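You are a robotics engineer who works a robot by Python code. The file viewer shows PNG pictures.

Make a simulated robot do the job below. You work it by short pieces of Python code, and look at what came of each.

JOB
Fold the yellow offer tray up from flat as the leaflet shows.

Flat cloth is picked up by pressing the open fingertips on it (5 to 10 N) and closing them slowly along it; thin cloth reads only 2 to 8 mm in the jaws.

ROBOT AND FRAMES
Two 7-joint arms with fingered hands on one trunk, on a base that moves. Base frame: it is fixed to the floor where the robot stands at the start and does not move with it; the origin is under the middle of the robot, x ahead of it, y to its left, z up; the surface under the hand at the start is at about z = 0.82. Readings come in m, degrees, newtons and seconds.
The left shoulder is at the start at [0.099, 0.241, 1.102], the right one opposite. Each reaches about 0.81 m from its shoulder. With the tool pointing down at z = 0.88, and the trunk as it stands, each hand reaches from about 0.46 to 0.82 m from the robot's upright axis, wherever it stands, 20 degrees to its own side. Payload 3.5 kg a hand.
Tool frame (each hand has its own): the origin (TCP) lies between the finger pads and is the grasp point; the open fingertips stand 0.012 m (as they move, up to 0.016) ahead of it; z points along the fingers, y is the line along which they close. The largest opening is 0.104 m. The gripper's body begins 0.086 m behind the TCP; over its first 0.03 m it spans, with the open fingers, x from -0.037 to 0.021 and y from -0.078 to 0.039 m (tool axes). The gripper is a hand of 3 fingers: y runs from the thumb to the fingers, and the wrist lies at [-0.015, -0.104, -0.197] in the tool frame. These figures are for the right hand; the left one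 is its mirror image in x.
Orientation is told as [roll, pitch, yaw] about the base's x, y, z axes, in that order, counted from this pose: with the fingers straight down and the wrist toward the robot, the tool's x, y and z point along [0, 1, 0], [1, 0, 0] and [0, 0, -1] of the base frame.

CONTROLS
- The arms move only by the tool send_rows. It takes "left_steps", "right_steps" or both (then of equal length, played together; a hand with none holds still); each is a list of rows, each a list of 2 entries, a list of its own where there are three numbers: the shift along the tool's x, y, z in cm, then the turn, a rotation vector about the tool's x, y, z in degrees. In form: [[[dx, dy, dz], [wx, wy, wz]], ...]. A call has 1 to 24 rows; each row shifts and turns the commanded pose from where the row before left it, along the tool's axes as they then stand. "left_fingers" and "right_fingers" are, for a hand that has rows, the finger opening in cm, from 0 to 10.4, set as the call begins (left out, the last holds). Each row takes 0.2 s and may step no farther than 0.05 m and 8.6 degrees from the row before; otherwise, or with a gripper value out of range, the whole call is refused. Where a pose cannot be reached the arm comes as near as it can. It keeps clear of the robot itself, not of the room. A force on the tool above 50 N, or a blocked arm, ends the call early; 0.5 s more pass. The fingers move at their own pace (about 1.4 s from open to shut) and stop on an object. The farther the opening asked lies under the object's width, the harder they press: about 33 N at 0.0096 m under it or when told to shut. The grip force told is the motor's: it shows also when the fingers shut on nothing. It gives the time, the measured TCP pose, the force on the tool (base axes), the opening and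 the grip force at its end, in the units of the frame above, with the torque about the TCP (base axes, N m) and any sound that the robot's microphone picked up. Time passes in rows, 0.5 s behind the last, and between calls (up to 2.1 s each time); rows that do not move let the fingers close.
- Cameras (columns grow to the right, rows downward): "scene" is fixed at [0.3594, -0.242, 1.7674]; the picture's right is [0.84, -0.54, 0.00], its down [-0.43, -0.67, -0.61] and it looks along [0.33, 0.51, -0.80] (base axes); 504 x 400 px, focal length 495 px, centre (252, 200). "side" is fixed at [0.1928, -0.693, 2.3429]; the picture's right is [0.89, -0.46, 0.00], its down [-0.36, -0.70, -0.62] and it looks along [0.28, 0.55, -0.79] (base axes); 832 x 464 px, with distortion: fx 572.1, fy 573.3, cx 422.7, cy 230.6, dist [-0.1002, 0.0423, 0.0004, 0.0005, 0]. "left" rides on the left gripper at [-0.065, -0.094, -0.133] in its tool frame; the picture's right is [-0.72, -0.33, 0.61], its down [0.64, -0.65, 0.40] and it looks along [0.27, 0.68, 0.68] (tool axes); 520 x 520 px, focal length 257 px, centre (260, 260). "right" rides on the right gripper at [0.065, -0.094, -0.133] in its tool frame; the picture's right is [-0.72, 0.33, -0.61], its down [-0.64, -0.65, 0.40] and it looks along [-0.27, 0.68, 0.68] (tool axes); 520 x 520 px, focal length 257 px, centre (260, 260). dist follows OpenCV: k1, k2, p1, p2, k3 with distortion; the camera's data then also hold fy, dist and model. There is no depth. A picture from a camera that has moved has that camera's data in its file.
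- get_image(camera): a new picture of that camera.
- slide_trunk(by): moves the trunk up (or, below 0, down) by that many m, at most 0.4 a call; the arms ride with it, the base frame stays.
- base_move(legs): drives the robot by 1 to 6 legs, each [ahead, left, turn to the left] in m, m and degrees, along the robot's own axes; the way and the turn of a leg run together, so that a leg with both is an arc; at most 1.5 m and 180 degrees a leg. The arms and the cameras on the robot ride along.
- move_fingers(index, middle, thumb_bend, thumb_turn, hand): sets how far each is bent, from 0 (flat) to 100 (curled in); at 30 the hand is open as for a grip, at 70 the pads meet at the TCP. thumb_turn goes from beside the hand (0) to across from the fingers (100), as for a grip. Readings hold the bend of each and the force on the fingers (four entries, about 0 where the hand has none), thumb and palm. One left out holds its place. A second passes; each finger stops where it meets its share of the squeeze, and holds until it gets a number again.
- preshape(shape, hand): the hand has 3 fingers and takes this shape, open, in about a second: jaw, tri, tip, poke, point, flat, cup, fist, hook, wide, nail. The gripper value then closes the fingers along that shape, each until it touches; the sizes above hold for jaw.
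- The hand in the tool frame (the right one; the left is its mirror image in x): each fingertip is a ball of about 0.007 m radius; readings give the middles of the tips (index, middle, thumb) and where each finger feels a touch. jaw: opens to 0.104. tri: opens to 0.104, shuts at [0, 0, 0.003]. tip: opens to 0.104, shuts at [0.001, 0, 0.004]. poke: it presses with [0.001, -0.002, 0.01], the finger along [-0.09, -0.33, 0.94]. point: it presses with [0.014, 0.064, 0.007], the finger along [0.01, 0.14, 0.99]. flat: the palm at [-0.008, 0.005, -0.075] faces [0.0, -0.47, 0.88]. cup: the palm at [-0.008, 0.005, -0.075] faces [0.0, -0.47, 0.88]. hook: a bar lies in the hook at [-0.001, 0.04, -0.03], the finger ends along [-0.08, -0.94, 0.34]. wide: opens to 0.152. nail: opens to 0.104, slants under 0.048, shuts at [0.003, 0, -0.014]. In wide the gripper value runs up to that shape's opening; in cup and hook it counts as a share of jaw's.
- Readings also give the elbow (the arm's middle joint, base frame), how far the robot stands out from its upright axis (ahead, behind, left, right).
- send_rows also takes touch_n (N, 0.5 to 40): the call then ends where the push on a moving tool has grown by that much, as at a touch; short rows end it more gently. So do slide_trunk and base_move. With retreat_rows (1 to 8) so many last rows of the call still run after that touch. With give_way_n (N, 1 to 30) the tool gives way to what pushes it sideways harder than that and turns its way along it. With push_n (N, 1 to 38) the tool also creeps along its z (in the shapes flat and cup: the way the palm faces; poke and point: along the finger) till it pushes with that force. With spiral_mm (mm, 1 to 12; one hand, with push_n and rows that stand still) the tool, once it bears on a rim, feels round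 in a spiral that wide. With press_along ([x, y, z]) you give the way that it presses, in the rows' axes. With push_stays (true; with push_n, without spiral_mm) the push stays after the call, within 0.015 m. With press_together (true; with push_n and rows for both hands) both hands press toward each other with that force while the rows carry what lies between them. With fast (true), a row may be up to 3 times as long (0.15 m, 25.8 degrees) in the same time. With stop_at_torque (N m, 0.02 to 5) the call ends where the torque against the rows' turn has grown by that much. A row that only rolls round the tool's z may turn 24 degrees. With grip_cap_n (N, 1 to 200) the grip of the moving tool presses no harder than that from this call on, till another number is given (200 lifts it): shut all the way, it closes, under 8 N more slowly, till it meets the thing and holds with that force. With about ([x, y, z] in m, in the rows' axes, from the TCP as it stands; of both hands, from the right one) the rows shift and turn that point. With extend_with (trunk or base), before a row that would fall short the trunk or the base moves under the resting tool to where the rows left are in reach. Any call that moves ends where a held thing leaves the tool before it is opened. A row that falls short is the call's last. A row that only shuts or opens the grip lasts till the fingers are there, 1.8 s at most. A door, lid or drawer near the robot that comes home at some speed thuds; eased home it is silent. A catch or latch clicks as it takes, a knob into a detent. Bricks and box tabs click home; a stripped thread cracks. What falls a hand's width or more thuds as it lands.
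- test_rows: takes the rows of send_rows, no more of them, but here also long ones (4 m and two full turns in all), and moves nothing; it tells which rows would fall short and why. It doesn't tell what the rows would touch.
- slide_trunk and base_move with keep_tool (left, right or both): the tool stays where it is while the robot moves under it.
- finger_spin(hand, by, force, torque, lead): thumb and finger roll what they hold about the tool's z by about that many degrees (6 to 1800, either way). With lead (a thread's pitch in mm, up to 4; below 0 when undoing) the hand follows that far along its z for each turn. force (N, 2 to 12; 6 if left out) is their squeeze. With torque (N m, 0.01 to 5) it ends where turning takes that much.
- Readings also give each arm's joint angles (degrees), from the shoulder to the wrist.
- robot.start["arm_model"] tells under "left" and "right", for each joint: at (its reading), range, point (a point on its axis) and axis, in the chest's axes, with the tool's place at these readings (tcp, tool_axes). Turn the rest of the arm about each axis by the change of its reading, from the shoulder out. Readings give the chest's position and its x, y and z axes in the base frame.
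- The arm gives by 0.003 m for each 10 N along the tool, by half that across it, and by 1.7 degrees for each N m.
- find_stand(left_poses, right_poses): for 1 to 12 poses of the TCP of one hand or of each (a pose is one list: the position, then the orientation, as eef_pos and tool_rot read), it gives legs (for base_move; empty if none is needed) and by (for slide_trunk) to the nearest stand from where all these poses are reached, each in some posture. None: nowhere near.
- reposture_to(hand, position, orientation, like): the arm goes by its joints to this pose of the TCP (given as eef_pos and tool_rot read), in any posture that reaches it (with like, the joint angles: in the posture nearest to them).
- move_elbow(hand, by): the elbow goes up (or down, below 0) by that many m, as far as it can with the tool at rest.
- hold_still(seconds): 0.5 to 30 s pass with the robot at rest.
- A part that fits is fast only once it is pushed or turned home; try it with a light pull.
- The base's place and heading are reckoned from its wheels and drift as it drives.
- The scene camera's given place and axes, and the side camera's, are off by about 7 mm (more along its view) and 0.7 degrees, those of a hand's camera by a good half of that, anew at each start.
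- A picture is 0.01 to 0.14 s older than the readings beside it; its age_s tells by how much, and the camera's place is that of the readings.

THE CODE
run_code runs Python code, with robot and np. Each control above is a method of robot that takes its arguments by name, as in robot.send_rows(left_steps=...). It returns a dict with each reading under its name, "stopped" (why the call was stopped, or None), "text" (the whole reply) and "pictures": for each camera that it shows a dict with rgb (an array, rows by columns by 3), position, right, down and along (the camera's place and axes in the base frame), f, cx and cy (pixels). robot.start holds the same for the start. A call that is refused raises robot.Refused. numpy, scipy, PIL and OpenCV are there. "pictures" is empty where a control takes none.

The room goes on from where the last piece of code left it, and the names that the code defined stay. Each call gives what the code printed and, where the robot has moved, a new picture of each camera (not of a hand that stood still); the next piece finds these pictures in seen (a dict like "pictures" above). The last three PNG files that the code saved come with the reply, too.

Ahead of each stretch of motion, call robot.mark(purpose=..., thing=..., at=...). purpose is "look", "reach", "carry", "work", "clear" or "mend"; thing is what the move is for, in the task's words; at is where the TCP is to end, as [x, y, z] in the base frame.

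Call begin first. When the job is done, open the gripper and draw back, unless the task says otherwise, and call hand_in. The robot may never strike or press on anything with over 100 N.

Request:
begin()

```text
The code runs in /workdir/runs/start0.
t: 0.0
left_eef_pos: [0.4347, 0.1981, 1.06]
left_tool_rot: [0.0, 0.0, 0.0]
left_contact_force: [0.0, -0.1, 0.1]
left_wrist_torque: [0.0, 0.01, -0.02]
left_gripper_width: 0.104
left_grasp_force: 0.2
left_shape: jaw
left_bend: [30.0, 30.0, 30.0, 97.0]
left_finger forces: [0.1, 0.0, 0.1, 0.0, 0.0, 0.1]
left_fingertips: [[-0.007, 0.0589, 0.0026], [0.0112, 0.0588, 0.0039], [-0.0004, -0.0589, 0.0023]]
left_joint angles: [98.9, 47.7, -46.8, 134.2, 77.2, -115.2, 73.4]
left_elbow: [0.3195, 0.4519, 1.1074]
right_eef_pos: [0.4948, -0.1438, 1.0401]
right_tool_rot: [0.0, -0.1, 0.0]
right_contact_force: [-0.1, 0.8, 0.2]
right_wrist_torque: [0.0, -0.02, -0.02]
right_gripper_width: 0.1038
right_grasp_force: 0.0
right_shape: jaw
right_bend: [30.0, 30.0, 30.0, 97.0]
right_finger forces: [0.0, 0.0, 0.0, 0.0, 0.0, 0.0]
right_fingertips: [[0.0063, 0.058, 0.003], [-0.011, 0.059, 0.0041], [0.0005, -0.0588, 0.0013]]
right_joint angles: [94.7, 34.1, -51.3, 122.3, 62.0, -115.2, 69.0]
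right_elbow: [0.3641, -0.3938, 1.0839]
trunk travel left (down, up): [-0.2, 0.554]
robot x, y, heading: [0.001, -0.0004, -0.0]
stands out: [0.571, 0.24, 0.523, 0.464]
chest position: [0.079, -0.0001, 1.1063]
chest axes: [[0.9752, 0.0, -0.2213], [0.0, 1.0, 0.0], [0.2213, 0.0, 0.9752]]
at 0 s; pictures: scene, right, left, side
```

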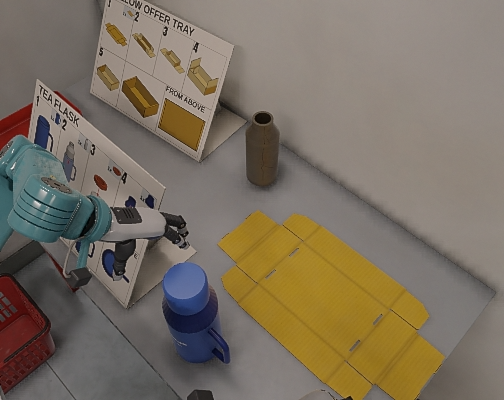

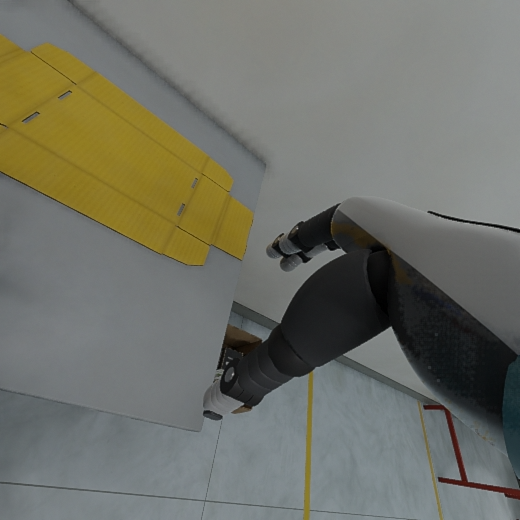

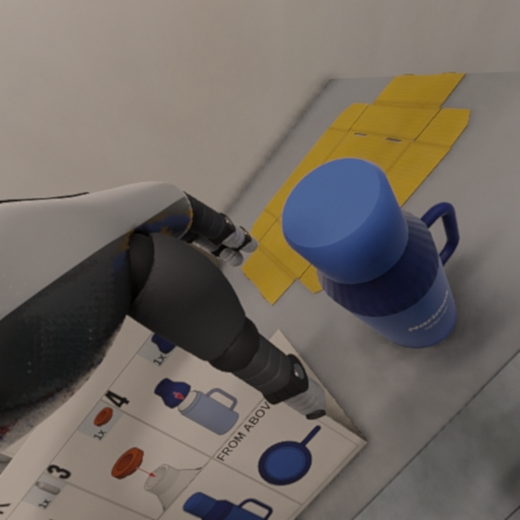

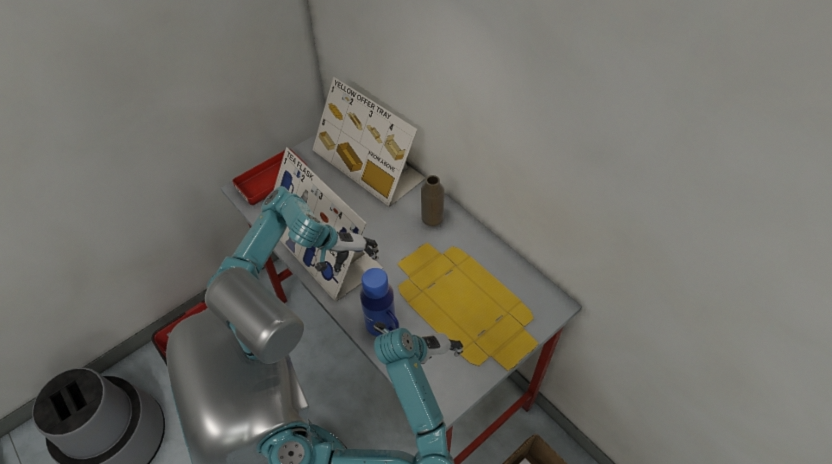

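```python
from PIL import Image
import cv2, os, json
print(robot.start.keys())
P=robot.start['pictures']
for k,v in P.items():
    print(k,{a:(b if a!='rgb' else b.shape) for a,b in v.items()})
def crop(img,box,s,name):
    im=Image.fromarray(img).crop(box); im=im.resize((im.width*s,im.height*s),Image.LANCZOS); im.save(name)
crop(P['scene']['rgb'],(80,0,250,170),6,'a.png')
crop(P['side']['rgb'],(300,70,430,210),7,'b.png')
crop(P['scene']['rgb'],(200,190,460,400),4,'c.png')
print(json.dumps(robot.start['arm_model'],default=str))
print(os.listdir('.'))
```

```text
dict_keys(['stopped', 'text', 't', 'left_eef_pos', 'left_tool_rot', 'left_contact_force', 'left_wrist_torque', 'left_gripper_width', 'left_grasp_force', 'left_shape', 'left_bend', 'left_finger forces', 'left_fingertips', 'left_joint angles', 'left_elbow', 'right_eef_pos', 'right_tool_rot', 'right_contact_force', 'right_wrist_torque', 'right_gripper_width', 'right_grasp_force', 'right_shape', 'right_bend', 'right_finger forces', 'right_fingertips', 'right_joint angles', 'right_elbow', 'trunk travel left (down, up)', 'robot x, y, heading', 'stands out', 'chest position', 'chest axes', 'pictures', 'arm_model'])
scene {'position': array([ 0.3594, -0.242 ,  1.7674]), 'right': array([ 0.8426, -0.5385,  0.    ]), 'down': array([-0.4281, -0.6699, -0.6066]), 'along': array([ 0.3267,  0.5111, -0.795 ]), 'f': 494.6, 'cx': 252.0, 'cy': 200.0, 'age_s': 0.043, 'rgb': (400, 504, 3)}
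right {'position': array([ 0.4004, -0.0784,  1.1723]), 'right': array([ 0.3255, -0.7189,  0.6142]), 'down': array([-0.6534, -0.6405, -0.4034]), 'along': array([ 0.6834, -0.27  , -0.6783]), 'f': 256.9, 'cx': 260.0, 'cy': 260.0, 'age_s': 0.031, 'rgb': (520, 520, 3)}
left {'position': array([0.341 , 0.1331, 1.1923]), 'right': array([-0.3276, -0.7178, -0.6144]), 'down': array([-0.6522,  0.6423, -0.4028]), 'along': array([ 0.6836,  0.2687, -0.6785]), 'f': 256.9, 'cx': 260.0, 'cy': 260.0, 'age_s': 0.026, 'rgb': (520, 520, 3)}
side {'position': array([ 0.1928, -0.693 ,  2.3429]), 'right': array([ 0.8894, -0.4571,  0.    ]), 'down': array([-0.3596, -0.6998, -0.6172]), 'along': array([ 0.2821,  0.5489, -0.7868]), 'f': 572.1, 'cx': 422.7, 'cy': 230.6, 'fy': 573.3, 'dist': array([-0.1002,  0.0423,  0.0004,  0.0005,  0.    ]), 'model': 'radial', 'age_s': 0.039, 'rgb': (464, 832, 3)}
{"left": {"at": [98.95, 47.74, -46.78, 134.21, 77.25, -115.17, 73.39], "range": [[-66.0, 170.0], [-23.0, 147.0], [-147.0, 147.0], [2.0, 144.0], [-164.0, 164.0], [-115.0, 115.0], [-172.0, 172.0]], "point": [[0.02, 0.1735, 0.0], [0.02, 0.2405, 0.0], [0.0801, 0.3075, 0.0095], [0.2326, 0.4497, 0.0534], [0.2408, 0.3778, 0.1128], [0.2109, 0.2136, 0.2022], [0.2529, 0.2136, 0.1667]], "axis": [[0.0, -1.0, 0.0], [-0.1556, 0.0, 0.9878], [-0.6643, -0.7401, -0.1046], [0.614, -0.4605, -0.641], [0.1577, 0.8673, -0.4721], [-0.6187, -0.2858, -0.7318], [-0.7636, -0.0001, 0.6457]], "slides": [false, false, false, false, false, false, false], "tcp": [0.3564, 0.1985, 0.033], "tool_axes": [[0.0, 1.0, 0.0], [0.9752, 0.0, 0.2213], [0.2213, 0.0001, -0.9752]]}, "right": {"at": [94.66, 34.06, -51.26, 122.27, 61.96, -115.16, 69.04], "range": [[-66.0, 170.0], [-23.0, 147.0], [-147.0, 147.0], [2.0, 144.0], [-164.0, 164.0], [-115.0, 115.0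], [-172.0, 172.0]], "point": [[0.02, -0.1735, 0.0], [0.02, -0.2405, 0.0], [0.0947, -0.2912, 0.0061], [0.2801, -0.3909, 0.0393], [0.2957, -0.3192, 0.0975], [0.2738, -0.1592, 0.1962], [0.3158, -0.1592, 0.1607]], "axis": [[0.0, -1.0, 0.0], [0.0813, 0.0, -0.9967], [0.8257, -0.56, 0.0674], [-0.4127, -0.5185, 0.7489], [-0.1159, 0.8454, 0.5215], [0.6034, -0.3571, 0.713], [0.7634, 0.0001, -0.646]], "slides": [false, false, false, false, false, false, false], "tcp": [0.4192, -0.1441, 0.0269], "tool_axes": [[-0.0005, 1.0, -0.0005], [0.9753, 0.0006, 0.2209], [0.2209, -0.0003, -0.9753]]}}
['now.json', '.link', '.new', 'a.png', '.mark', 'c.png', '.shown', 'printed.txt', 'pics', 'b.png']
at 0 s; pictures: a.png, b.png, c.png
```

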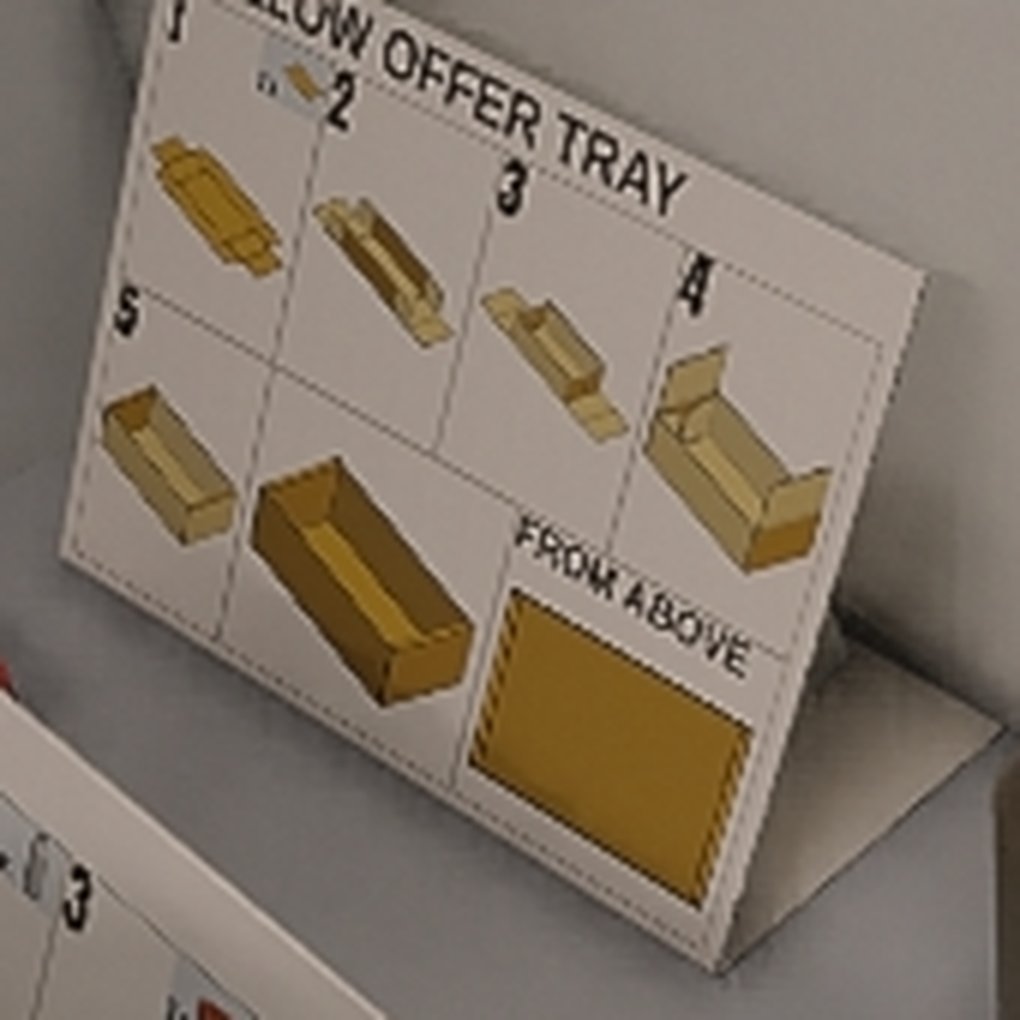

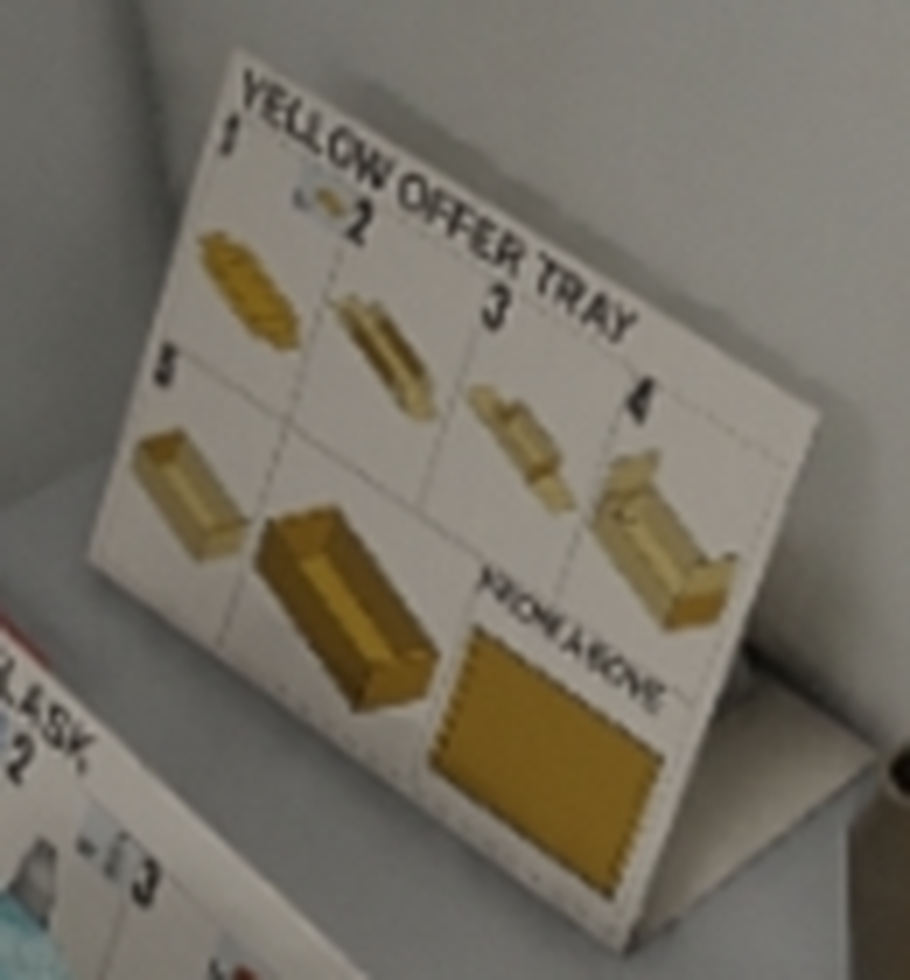

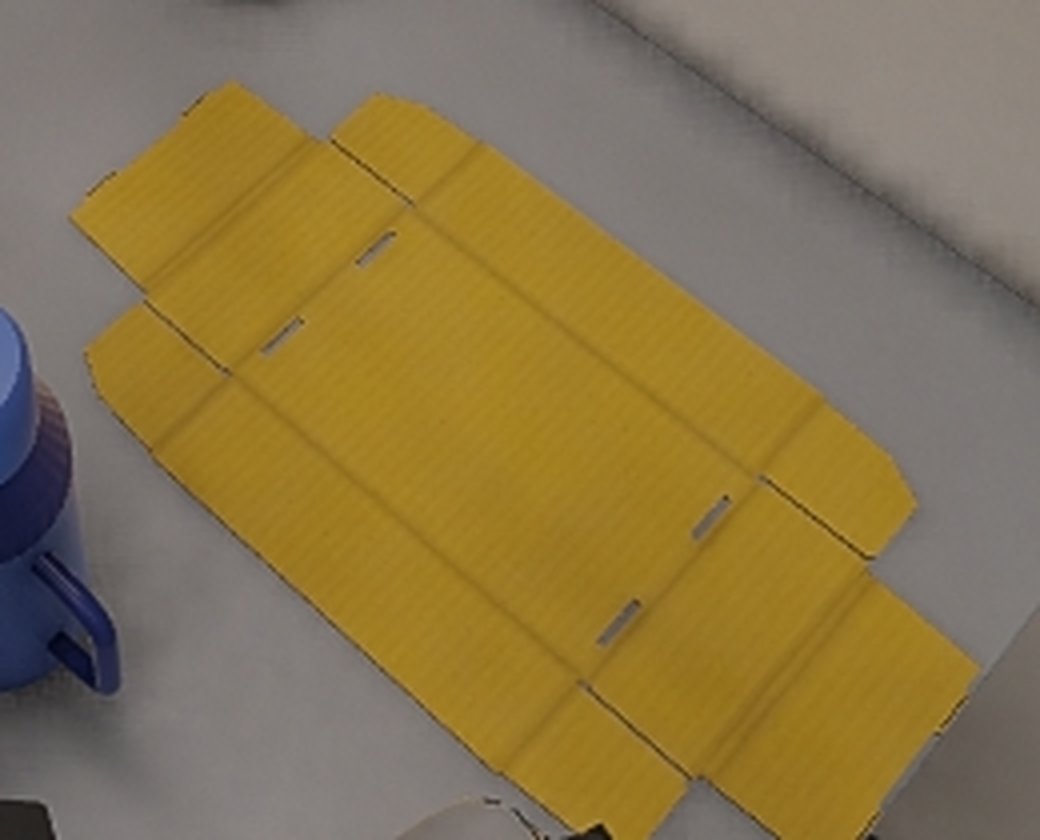

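```python
def proj(cam,X):
    X=np.asarray(X,float); d=X-cam['position']
    x=d@cam['right']; y=d@cam['down']; z=d@cam['along']
    x=x/z;y=y/z
    if 'dist' in cam:
        k1,k2,p1,p2,k3=cam['dist']; r2=x*x+y*y; s=1+k1*r2+k2*r2*r2+k3*r2**3
        x,y=x*s+2*p1*x*y+p2*(r2+2*x*x), y*s+p1*(r2+2*y*y)+2*p2*x*y
    return np.stack([cam['cx']+cam['f']*x,cam['cy']+cam.get('fy',cam['f'])*y],-1)
def ray(cam,u,v):
    x=(u-cam['cx'])/cam['f'];y=(v-cam['cy'])/cam.get('fy',cam['f'])
    if 'dist' in cam:
        x,y=cv2.undistortPoints(np.array([[[x,y]]],float),np.eye(3),np.array(cam['dist']))[0,0]
    d=cam['along']+x*cam['right']+y*cam['down']; return d/np.linalg.norm(d)
def onz(cam,u,v,z=0.82):
    d=ray(cam,u,v); return cam['position']+d*(z-cam['position'][2])/d[2]
def tri(obs):
    A=np.zeros((3,3));b=np.zeros(3)
    for cam,u,v in obs:
        d=ray(cam,u,v);M=np.eye(3)-np.outer(d,d);A+=M;b+=M@cam['position']
    X=np.linalg.solve(A,b)
    return X,[np.round(proj(c,X)-[u,v],1) for c,u,v in obs]
def topview(cam,z=0.82,xr=(0.35,1.0),yr=(-0.35,0.45),res=0.0008,name=None,grid=0.05):
    xs=np.arange(xr[1],xr[0],-res); ys=np.arange(yr[1],yr[0],-res)
    Y,X=np.meshgrid(ys,xs)
    uv=proj(cam,np.stack([X,Y,np.full_like(X,z)],-1))-0.5
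    im=cv2.remap(cam['rgb'],uv[...,0].astype('f4'),uv[...,1].astype('f4'),cv2.INTER_CUBIC)
    im=im.copy()
    if grid:
      for x in np.arange(np.ceil(xr[0]/grid)*grid,xr[1],grid):
        r=int((xr[1]-x)/res); cv2.line(im,(0,r),(12,r),(0,255,255),1); cv2.putText(im,'%.2f'%x,(14,r+4),0,0.4,(0,255,255),1)
        for y in np.arange(np.ceil(yr[0]/grid)*grid,yr[1],grid):
            c=int((yr[1]-y)/res); cv2.circle(im,(c,r),1,(0,255,255),-1)
      for y in np.arange(np.ceil(yr[0]/grid)*grid,yr[1],grid):
        c=int((yr[1]-y)/res); cv2.putText(im,'%.2f'%y,(c-14,12),0,0.4,(0,255,255),1)
    if name: Image.fromarray(im).save(name)
    return im
topview(P['scene'],name='a.png');topview(P['side'],name='b.png');topview(P['right'],name='c.png');
```

```text
at 0 s; pictures: a.png, b.png, c.png
```

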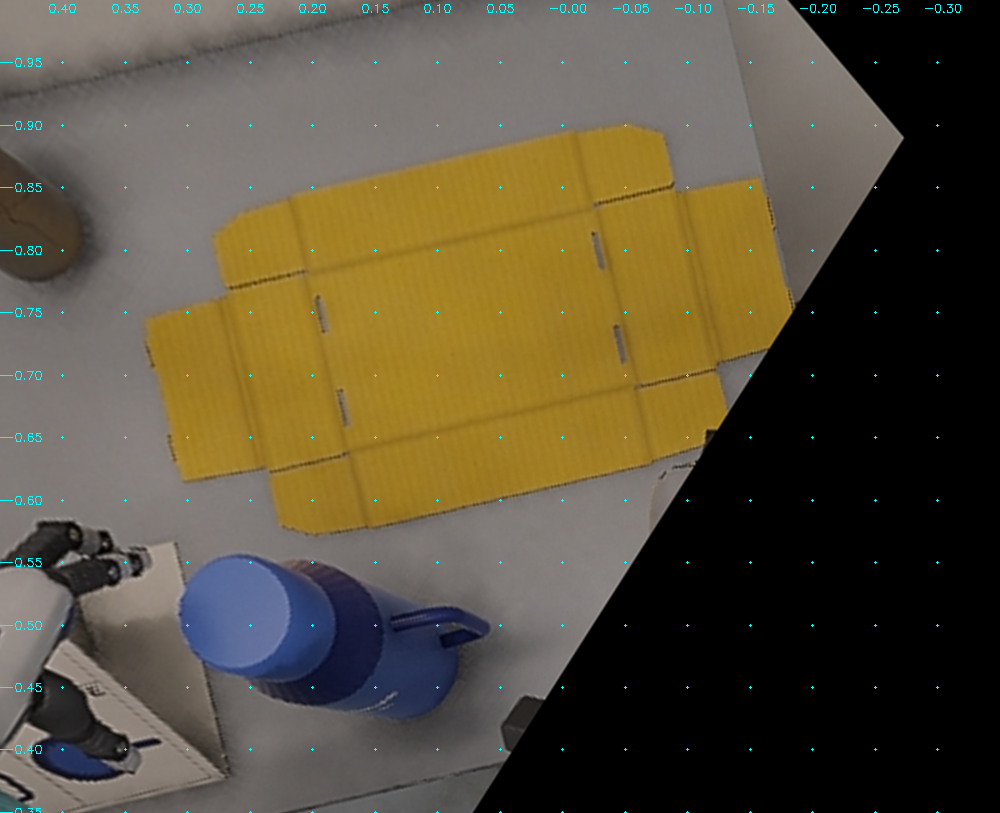

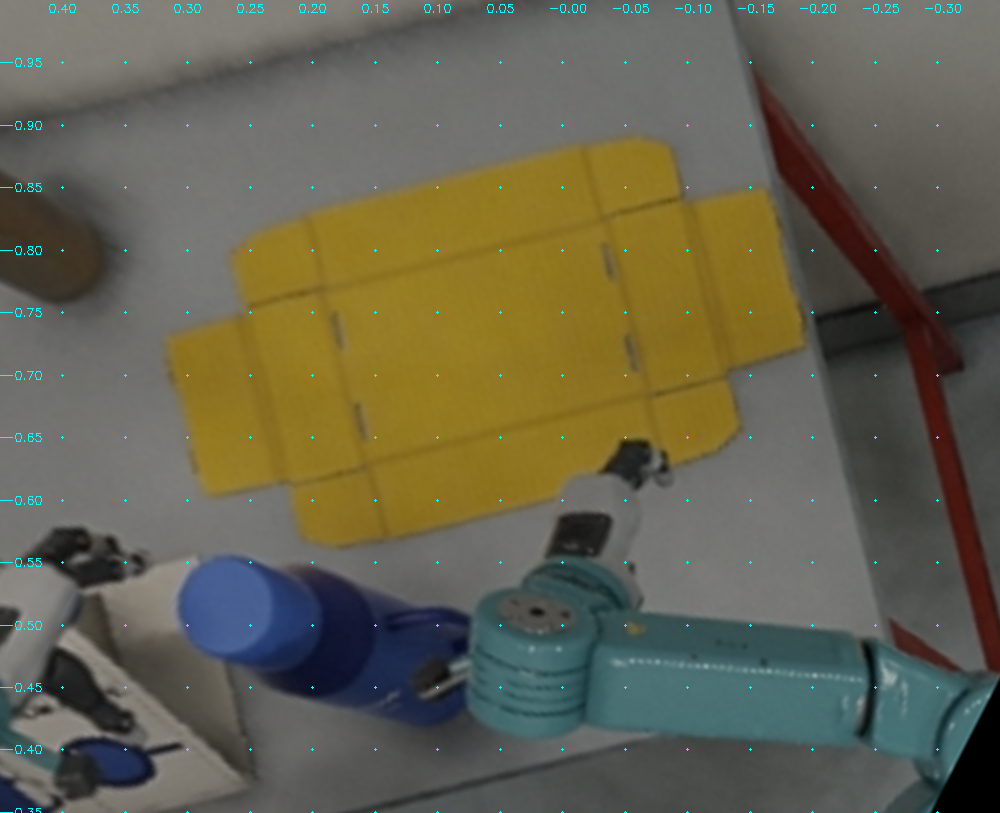

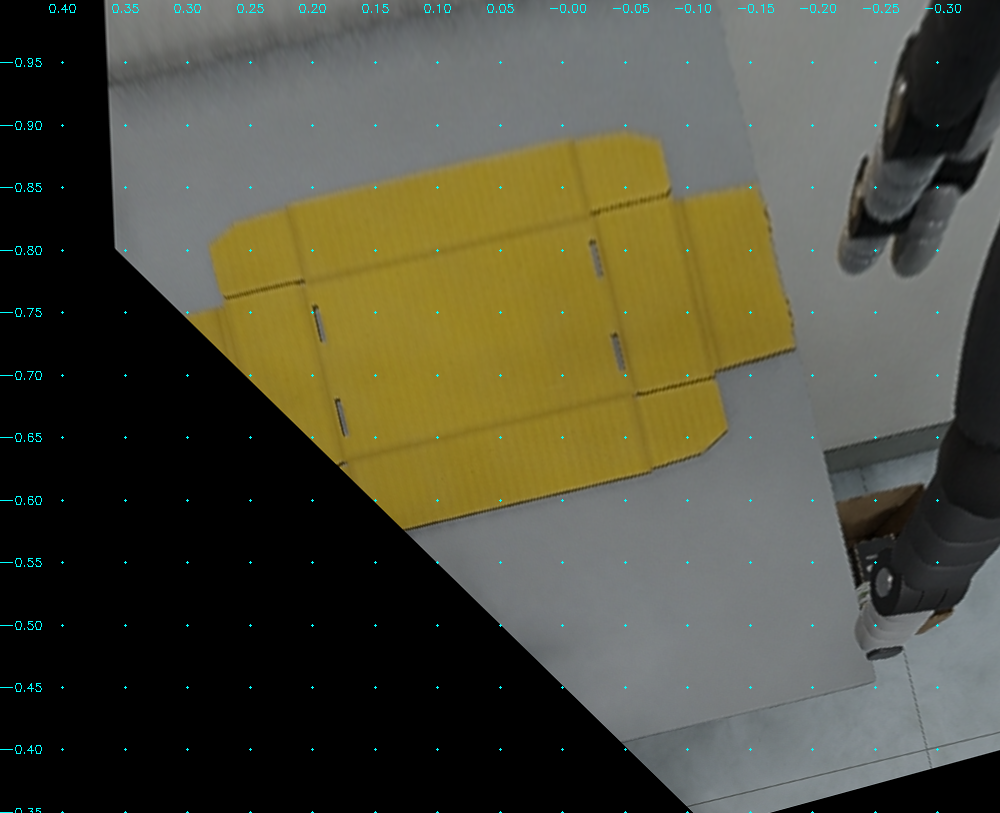

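```python
def grab(cam,n=6):
    acc=[]
    for i in range(n):
        r=robot.get_image(camera=cam)
        c=r['pictures'][cam]; acc.append(c['rgb'].astype('f4'))
    c=dict(c); c['rgb']=np.clip(np.mean(acc,0),0,255).astype('u1'); return c
A0={k:grab(k) for k in ['scene','side','left','right']}
print(robot.get_image(camera='scene')['text'])
crop(A0['right']['rgb'],(0,30,320,290),4,'a.png')
crop(A0['left']['rgb'],(180,60,480,320),4,'b.png')
im1=Image.fromarray(A0['right']['rgb']).crop((190,350,290,430)).resize((600,480),Image.LANCZOS)
im2=Image.fromarray(A0['right']['rgb']).crop((255,200,355,280)).resize((600,480),Image.LANCZOS)
im3=Image.fromarray(A0['left']['rgb']).crop((240,345,340,425)).resize((600,480),Image.LANCZOS)
im4=Image.fromarray(A0['scene']['rgb']).crop((95,200,195,280)).resize((600,480),Image.LANCZOS)
W=Image.new('RGB',(1200,960));W.paste(im1,(0,0));W.paste(im2,(600,0));W.paste(im3,(0,480));W.paste(im4,(600,480));W.save('c.png')
```

```text
taken
at 0 s; pictures: a.png, b.png, c.png
```

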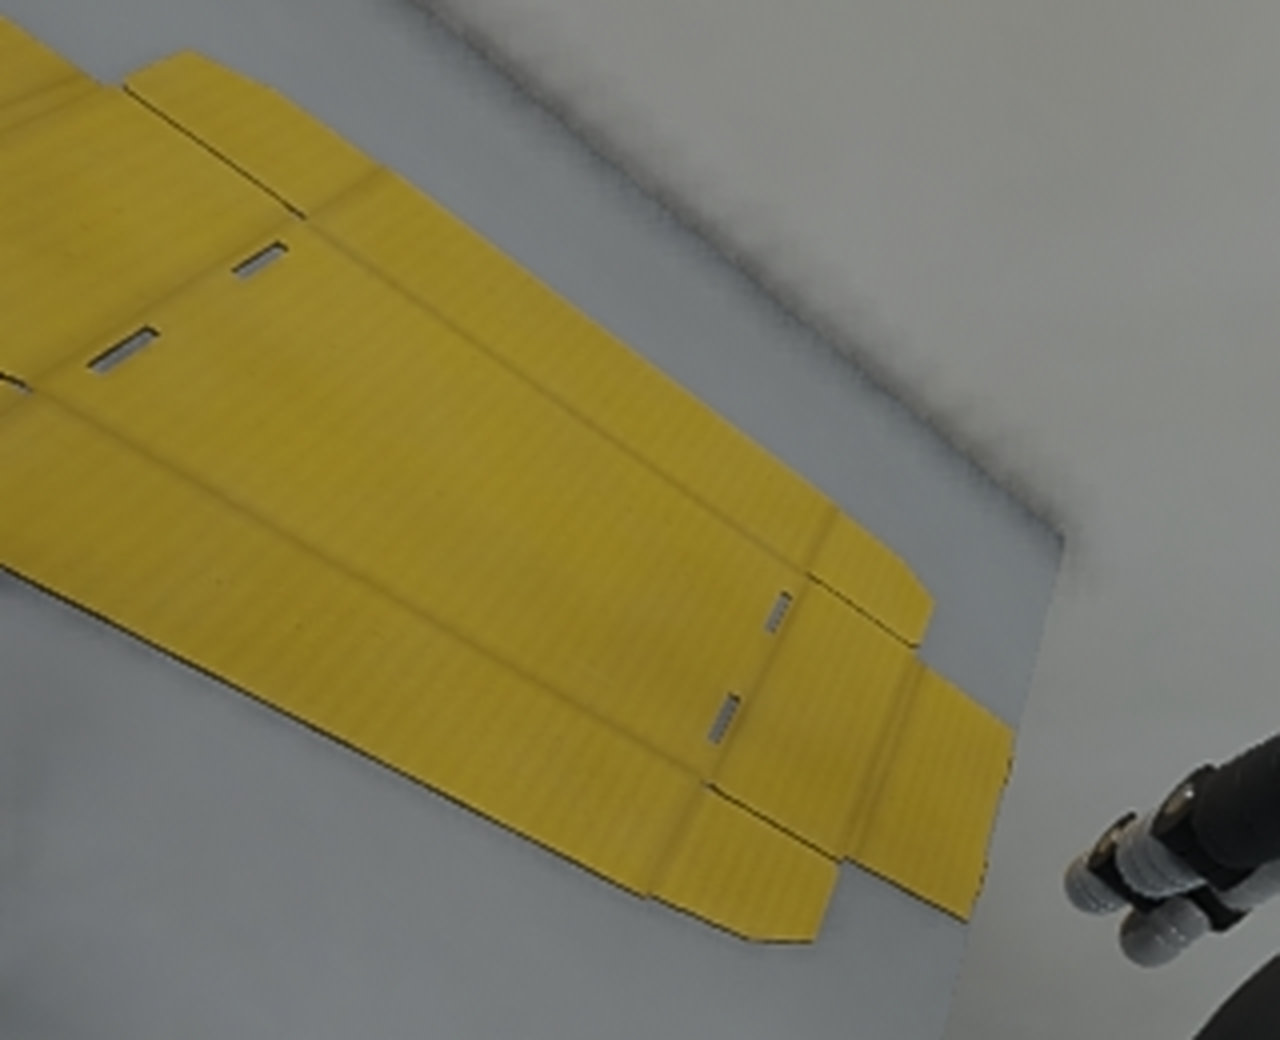

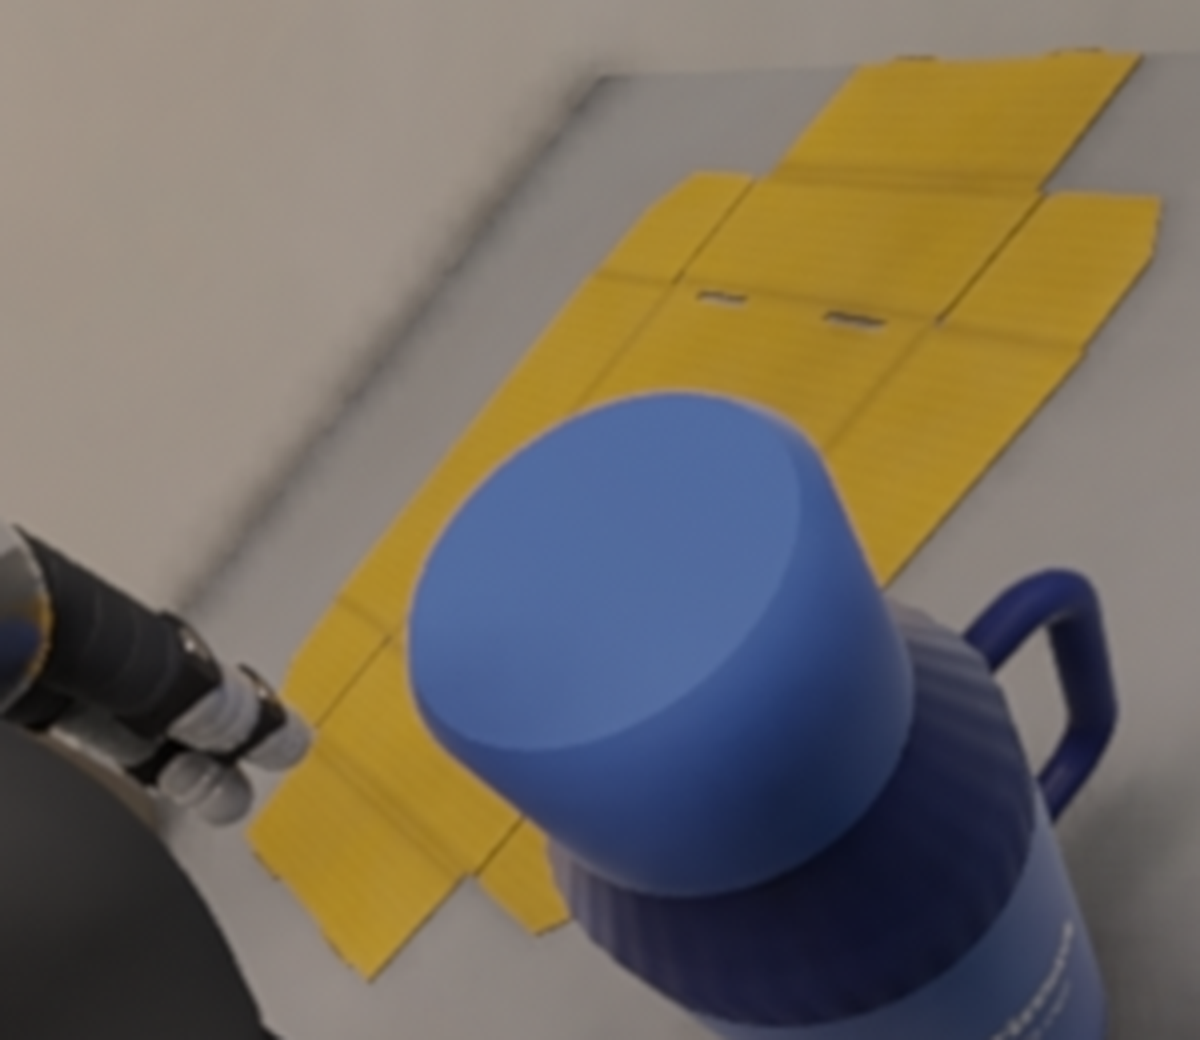

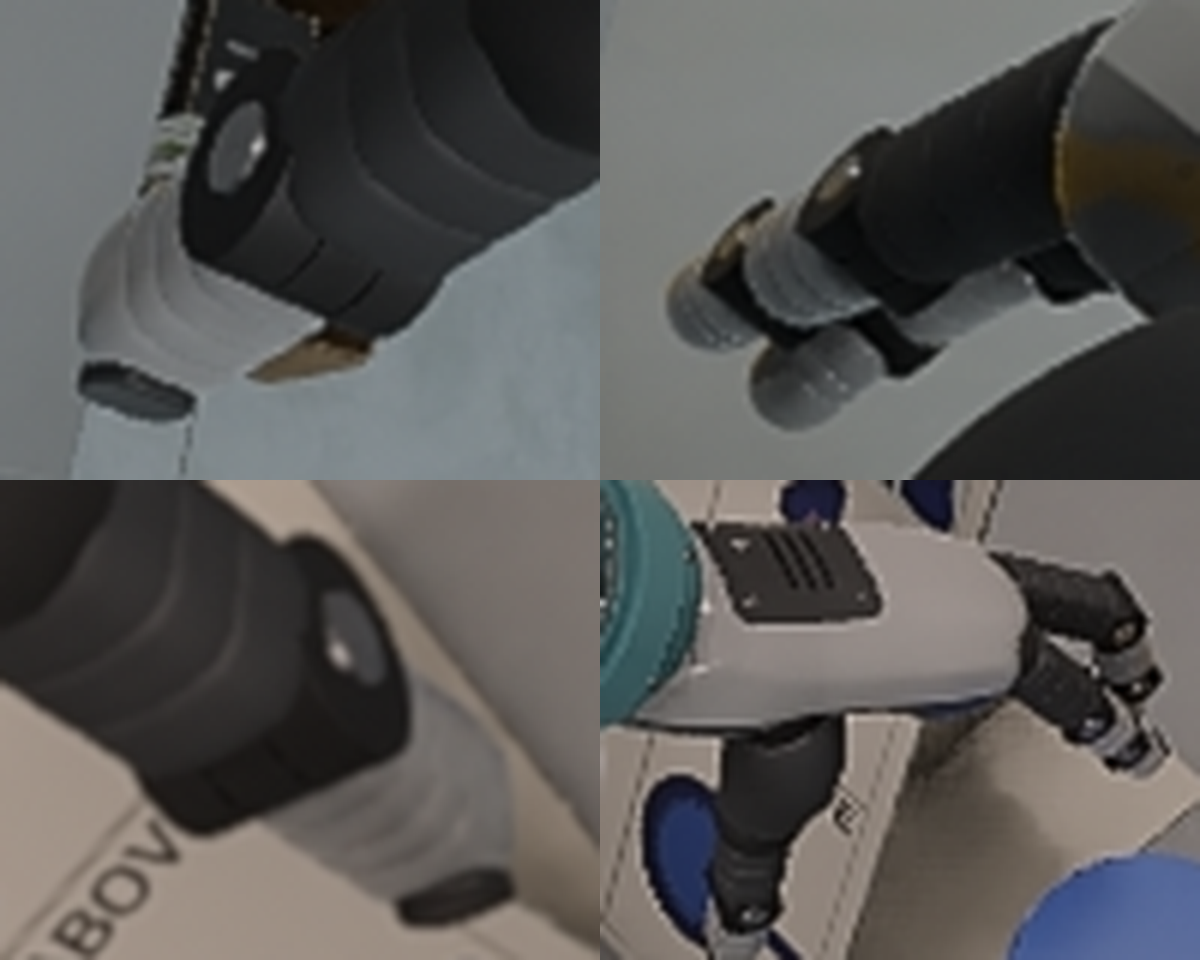

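```python
from scipy.spatial.transform import Rotation as Rot
from scipy.optimize import least_squares
obs={'scene':((200,190),{'FL':(413,205),'NL':(230,373),'FR':(762,478),'NR':(582,683),'sLF':(376,249),'sLN':(282,337),'sRF':(712,517),'sRN':(619,623),'iLF':(233,80),'iLN':(69,217),'iRF':(979,667),'wLN':(152,453),'wRN':(497,772),'wLF':(482,140),'wRF':(824,397)}),
'right':((0,30),{'FL':(305,217),'NL':(31,390),'FR':(807,574),'NR':(706,784),'sLF':(260,260),'sLN':(123,350),'sRF':(778,612),'sRN':(724,719),'iRF':(1014,732),'iRN':(968,919),'wRN':(645,894),'wLF':(388,166),'wRF':(838,509)}),
'left':((180,60),{'FR':(677,283),'NR':(937,323),'FL':(390,638),'sRF':(722,298),'sRN':(854,320),'iLF':(247,830),'iLN':(371,980),'iRF':(862,66),'iRN':(1142,54),'wRN':(1085,352),'wRF':(597,272),'wLF':(337,597)})}
def model(p):
    x,y,z,th,a,b,su,sv,iu,iv,wv=p
    pts={}
    for s1,n1 in((1,'L'),(-1,'R')):
        for s2,n2 in((1,'F'),(-1,'N')):
            pts[n2+n1]=(s1*a,s2*b);pts['s'+n1+n2]=(s1*su,s2*sv);pts['i'+n1+n2]=(s1*iu,s2*iv);pts['w'+n1+n2]=(s1*a,s2*wv)
    U=np.array([-np.sin(th),np.cos(th),0]);V=np.array([np.cos(th),np.sin(th),0])
    return {k:np.array([x,y,z])+u*U+v*V for k,(u,v) in pts.items()}
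def corr(cam,d):
    c=dict(cam);R=np.stack([cam['right'],cam['down'],cam['along']],1)
    c['position']=cam['position']+R@d[:3];R2=R@Rot.from_rotvec(d[3:]).as_matrix()
    c['right'],c['down'],c['along']=R2.T;return c
names=['scene','right','left']
def res(p):
    m=model(p[:11]);r=[]
    for i,n in enumerate(names):
        d=p[11+6*i:17+6*i];c=corr(A0[n],d);o,pts=obs[n]
        for k,(u,v) in pts.items(): r+=list((proj(c,m[k])-[o[0]+u/4,o[1]+v/4])/0.5)
        s=1 if n=='scene' else 0.55
        r+=list(d[:3]/(0.005*s))+list(d[3:]/(np.radians(0.5)*s))
    r.append((p[2]-0.822)/0.005)
    return np.array(r)
p0=np.r_[0.735,0.075,0.822,np.radians(13),0.119,0.074,0.113,0.038,0.25,0.067,0.136,np.zeros(18)]
s=least_squares(res,p0);p=s.x
print(np.round(p[:11],4),np.degrees(p[3]),np.sqrt(np.mean(s.fun**2)))
print(np.round(np.sqrt(np.diag(np.linalg.inv(s.jac.T@s.jac)))[:11],4))
D={n:p[11+6*i:17+6*i] for i,n in enumerate(names)}
print({n:np.round(np.r_[d[:3]*1000,np.degrees(d[3:])],2) for n,d in D.items()})
print(np.round(s.fun,1))
crop(A0['side']['rgb'],(340,160,600,400),4,'a.png')
crop(A0['scene']['rgb'],(140,90,320,380),4,'b.png')
```

```text
[0.7258 0.0707 0.8245 0.23   0.1166 0.0739 0.1126 0.0382 0.2494 0.066
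 0.1346] 13.179603996014123 0.615915272875363
[0.0034 0.0024 0.0032 0.0035 0.0008 0.0006 0.0008 0.0004 0.0017 0.0006
 0.0011]
{'scene': array([-1.85, -0.38,  0.36, -0.33, -0.26,  0.  ]), 'right': array([ 1.77,  1.95, -0.44, -0.01,  0.08,  0.  ]), 'left': array([-1.06,  0.9 ,  2.38,  0.07, -0.16, -0.08])}
[ 0.2  0.2  0.2  1.1 -1.4 -1.2 -0.9 -1.   0.3  0.   0.  -0.  -0.2  0.3
  0.1  0.2  0.1 -0.1  0.2 -0.1  0.2 -0.5 -1.6 -1.   1.3  0.8  0.3  0.6
  1.2  0.7 -0.4 -0.1  0.1 -0.7 -0.5  0.  -0.2  0.2  0.   0.2  0.2  0.
 -1.2 -0.9  0.6 -0.1  0.3 -0.6  0.2  0.2  0.1  0.  -0.1 -0.1 -0.6  0.7
  1.   0.8 -1.3  0.2  1.1 -0.4  0.6  0.7 -0.2 -0.   0.3  0.  -0.9 -0.2
 -0.7  1.4  0.9 -0.7  0.3 -0.   0.6  0.4  0.2  1.  -0.2 -0.6  0.2 -0.4
  0.1  0.3 -0.1 -0.7 -0.3 -1.2 -0.   0.6 -0.4  0.3  0.9  0.3 -0.6 -0.3
  0.5]
at 0 s; pictures: a.png, b.png
```

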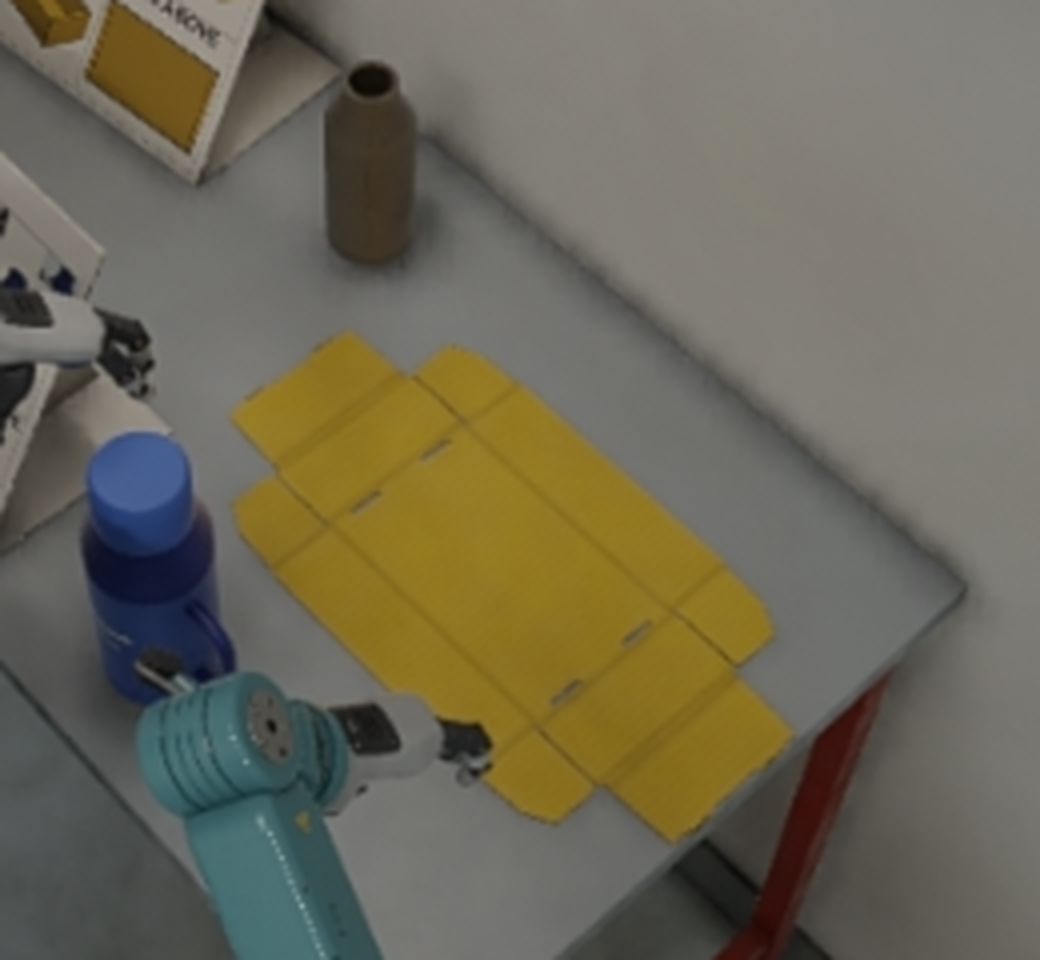

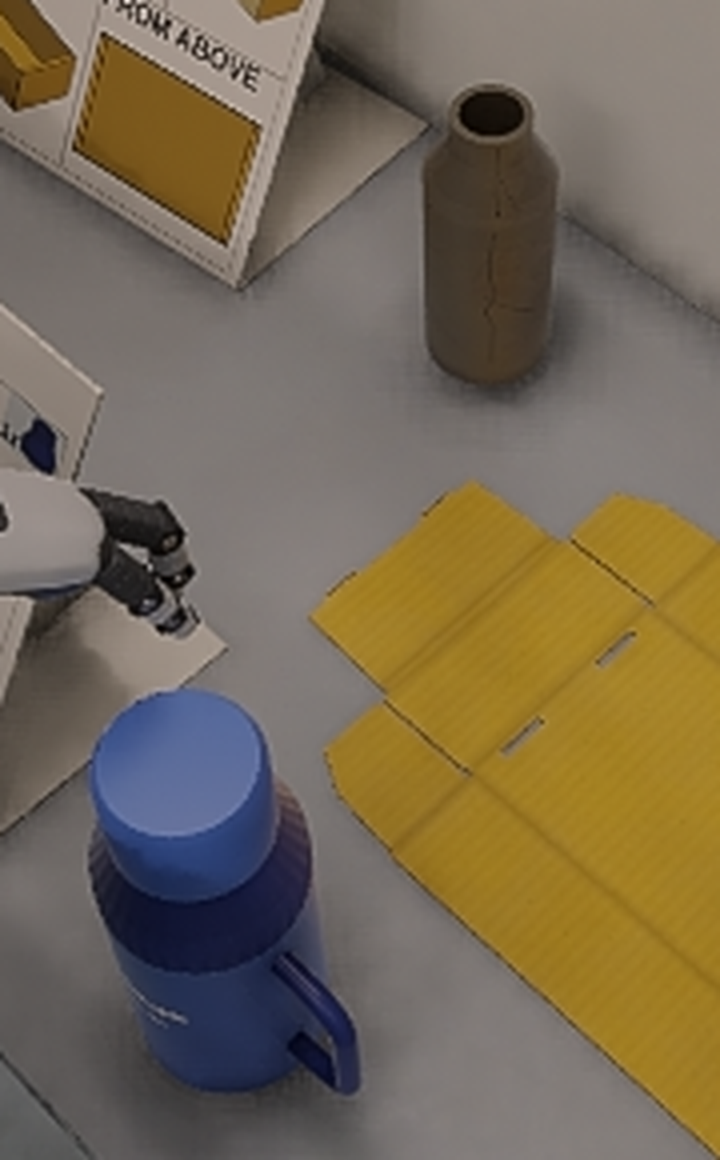

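```python
C={n:corr(A0[n],D[n]) for n in names}
BOX=p[:11].copy()
m=model(BOX)
so={'FL':(466,421),'NL':(329,523),'FR':(671,611),'NR':(539,730),'sLF':(436,451),'sLN':(367,502),'sRF':(637,633),'sRN':(567,692),'iLF':(351,330),'iLN':(230,414),'iRF':(792,735),'iRN':(672,842)}
def rs(d):
    c=corr(A0['side'],d)
    return np.r_[np.concatenate([(proj(c,m[k])-[340+u/4,160+v/4])/0.5 for k,(u,v) in so.items()]),d[:3]/0.005,d[3:]/0.009]
s=least_squares(rs,np.zeros(6));D['side']=s.x;C['side']=corr(A0['side'],s.x);print(s.x,np.abs(s.fun).max())
th=BOX[3];U=np.array([-np.sin(th),np.cos(th),0]);V=np.array([np.cos(th),np.sin(th),0]);Z=np.array([0,0,1.]);O=np.array([BOX[0],BOX[1],0.822])
def tobox(X): 
    d=np.asarray(X)-O; return np.round(np.array([d@U,d@V,d[2]]),4)
X,e=tri([(C['scene'],140+178/4,90+763/4),(C['side'],340+139/4,160+473/4),(C['left'],180+605/4,60+570/4)]);print('flask top',X,e,tobox(X))
X,e=tri([(C['scene'],140+492/4,90+113/4),(C['side'],340+373/4,160+79/4)]);print('vase top',X,e,tobox(X))
for n,uv in dict(vase_front=(140+488/4,90+385/4),flask_front=(140+225/4,90+1092/4),leafcorner=(140+228/4,90+648/4),leaf_front=(128,308)).items():
    X=onz(C['scene'],*uv,0.822);print(n,X,tobox(X))
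X,e=tri([(C['scene'],140+103/4,90+395/4),(C['side'],340+104/4,160+253/4)]);print('tea leaflet top right',X,e,tobox(X))
X,e=tri([(C['scene'],37,79),(C['side'],287,148)]);print('tea leaflet top left',X,e,tobox(X))
X,e=tri([(C['scene'],234,45),(C['side'],417,129)]);print('tray leaflet top right',X,e,tobox(X))
for n,(c,uv) in dict(far_right=('right',(1063/4,30+540/4)),near_right=('right',(201,431)),near=('right',(0,389)),far=('right',(100,30)),nearl=('left',(420,498)),farscene=('scene',(280,143))).items():
    X=onz(C[c],*uv,0.822);print(n,X,tobox(X))
# leaflet rectified
def rect(cam,quad,w,h,name):
    H=cv2.getPerspectiveTransform(np.float32([[0,0],[w,0],[w,h],[0,h]]),np.float32(quad))
    im=cv2.warpPerspective(cam['rgb'],H,(w,h),flags=cv2.INTER_CUBIC|cv2.WARP_INVERSE_MAP);Image.fromarray(im).save(name)
rect(A0['scene'],[(107,-15),(234,45),(199.5,162),(90,92)],1200,900,'a.png')
```

```text
[-0.00234192 -0.00125685 -0.0063546   0.00512696 -0.00036422  0.01099013] 2.205794960889307
flask top [0.46262776 0.1246605  1.0699488 ] [array([0.6, 1.5]), array([-0.3, -0.2]), array([-2.9,  0.1])] [ 0.1126 -0.2439  0.2479]
vase top [0.79371553 0.40577235 1.02496149] [array([0.1, 0.1]), array([-0., -0.])] [0.3108 0.1426 0.203 ]
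vase_front [0.78057212 0.38513617 0.822     ] [ 0.2937  0.1251 -0.    ]
flask_front [0.4373576 0.0898673 0.822    ] [ 0.0845 -0.2764  0.    ]
leafcorner [0.55709214 0.30652104 0.822     ] [ 0.2681 -0.1105  0.    ]
leaf_front [0.37324645 0.26527585 0.822     ] [ 0.2699 -0.2989  0.    ]
tea leaflet top right [0.52329031 0.31756524 1.05873242] [array([0.1, 0.3]), array([-0. , -0.2])] [ 0.2866 -0.1409  0.2367]
tea leaflet top left [0.41563917 0.67523428 1.11030743] [array([-0.6,  0.8]), array([ 0.4, -0.5])] [ 0.6594 -0.1641  0.2883]
tray leaflet top right [0.81529255 0.55685638 1.11042638] [array([-0., -0.]), array([0., 0.])] [0.453  0.198  0.2884]
far_right [ 1.03536042 -0.11516955  0.822     ] [-0.2515  0.2591  0.    ]
near_right [ 0.45561621 -0.25263463  0.822     ] [-0.2532 -0.3368  0.    ]
near [ 0.40573479 -0.04939763  0.822     ] [-0.0439 -0.339   0.    ]
far [0.93446301 0.29525763 0.822     ] [0.1711 0.2544 0.    ]
nearl [0.31130877 0.24236349 0.822     ] [ 0.2617 -0.3644  0.    ]
farscene [0.89953564 0.48115335 0.822     ] [0.3601 0.2628 0.    ]
at 0 s; pictures: a.png
```

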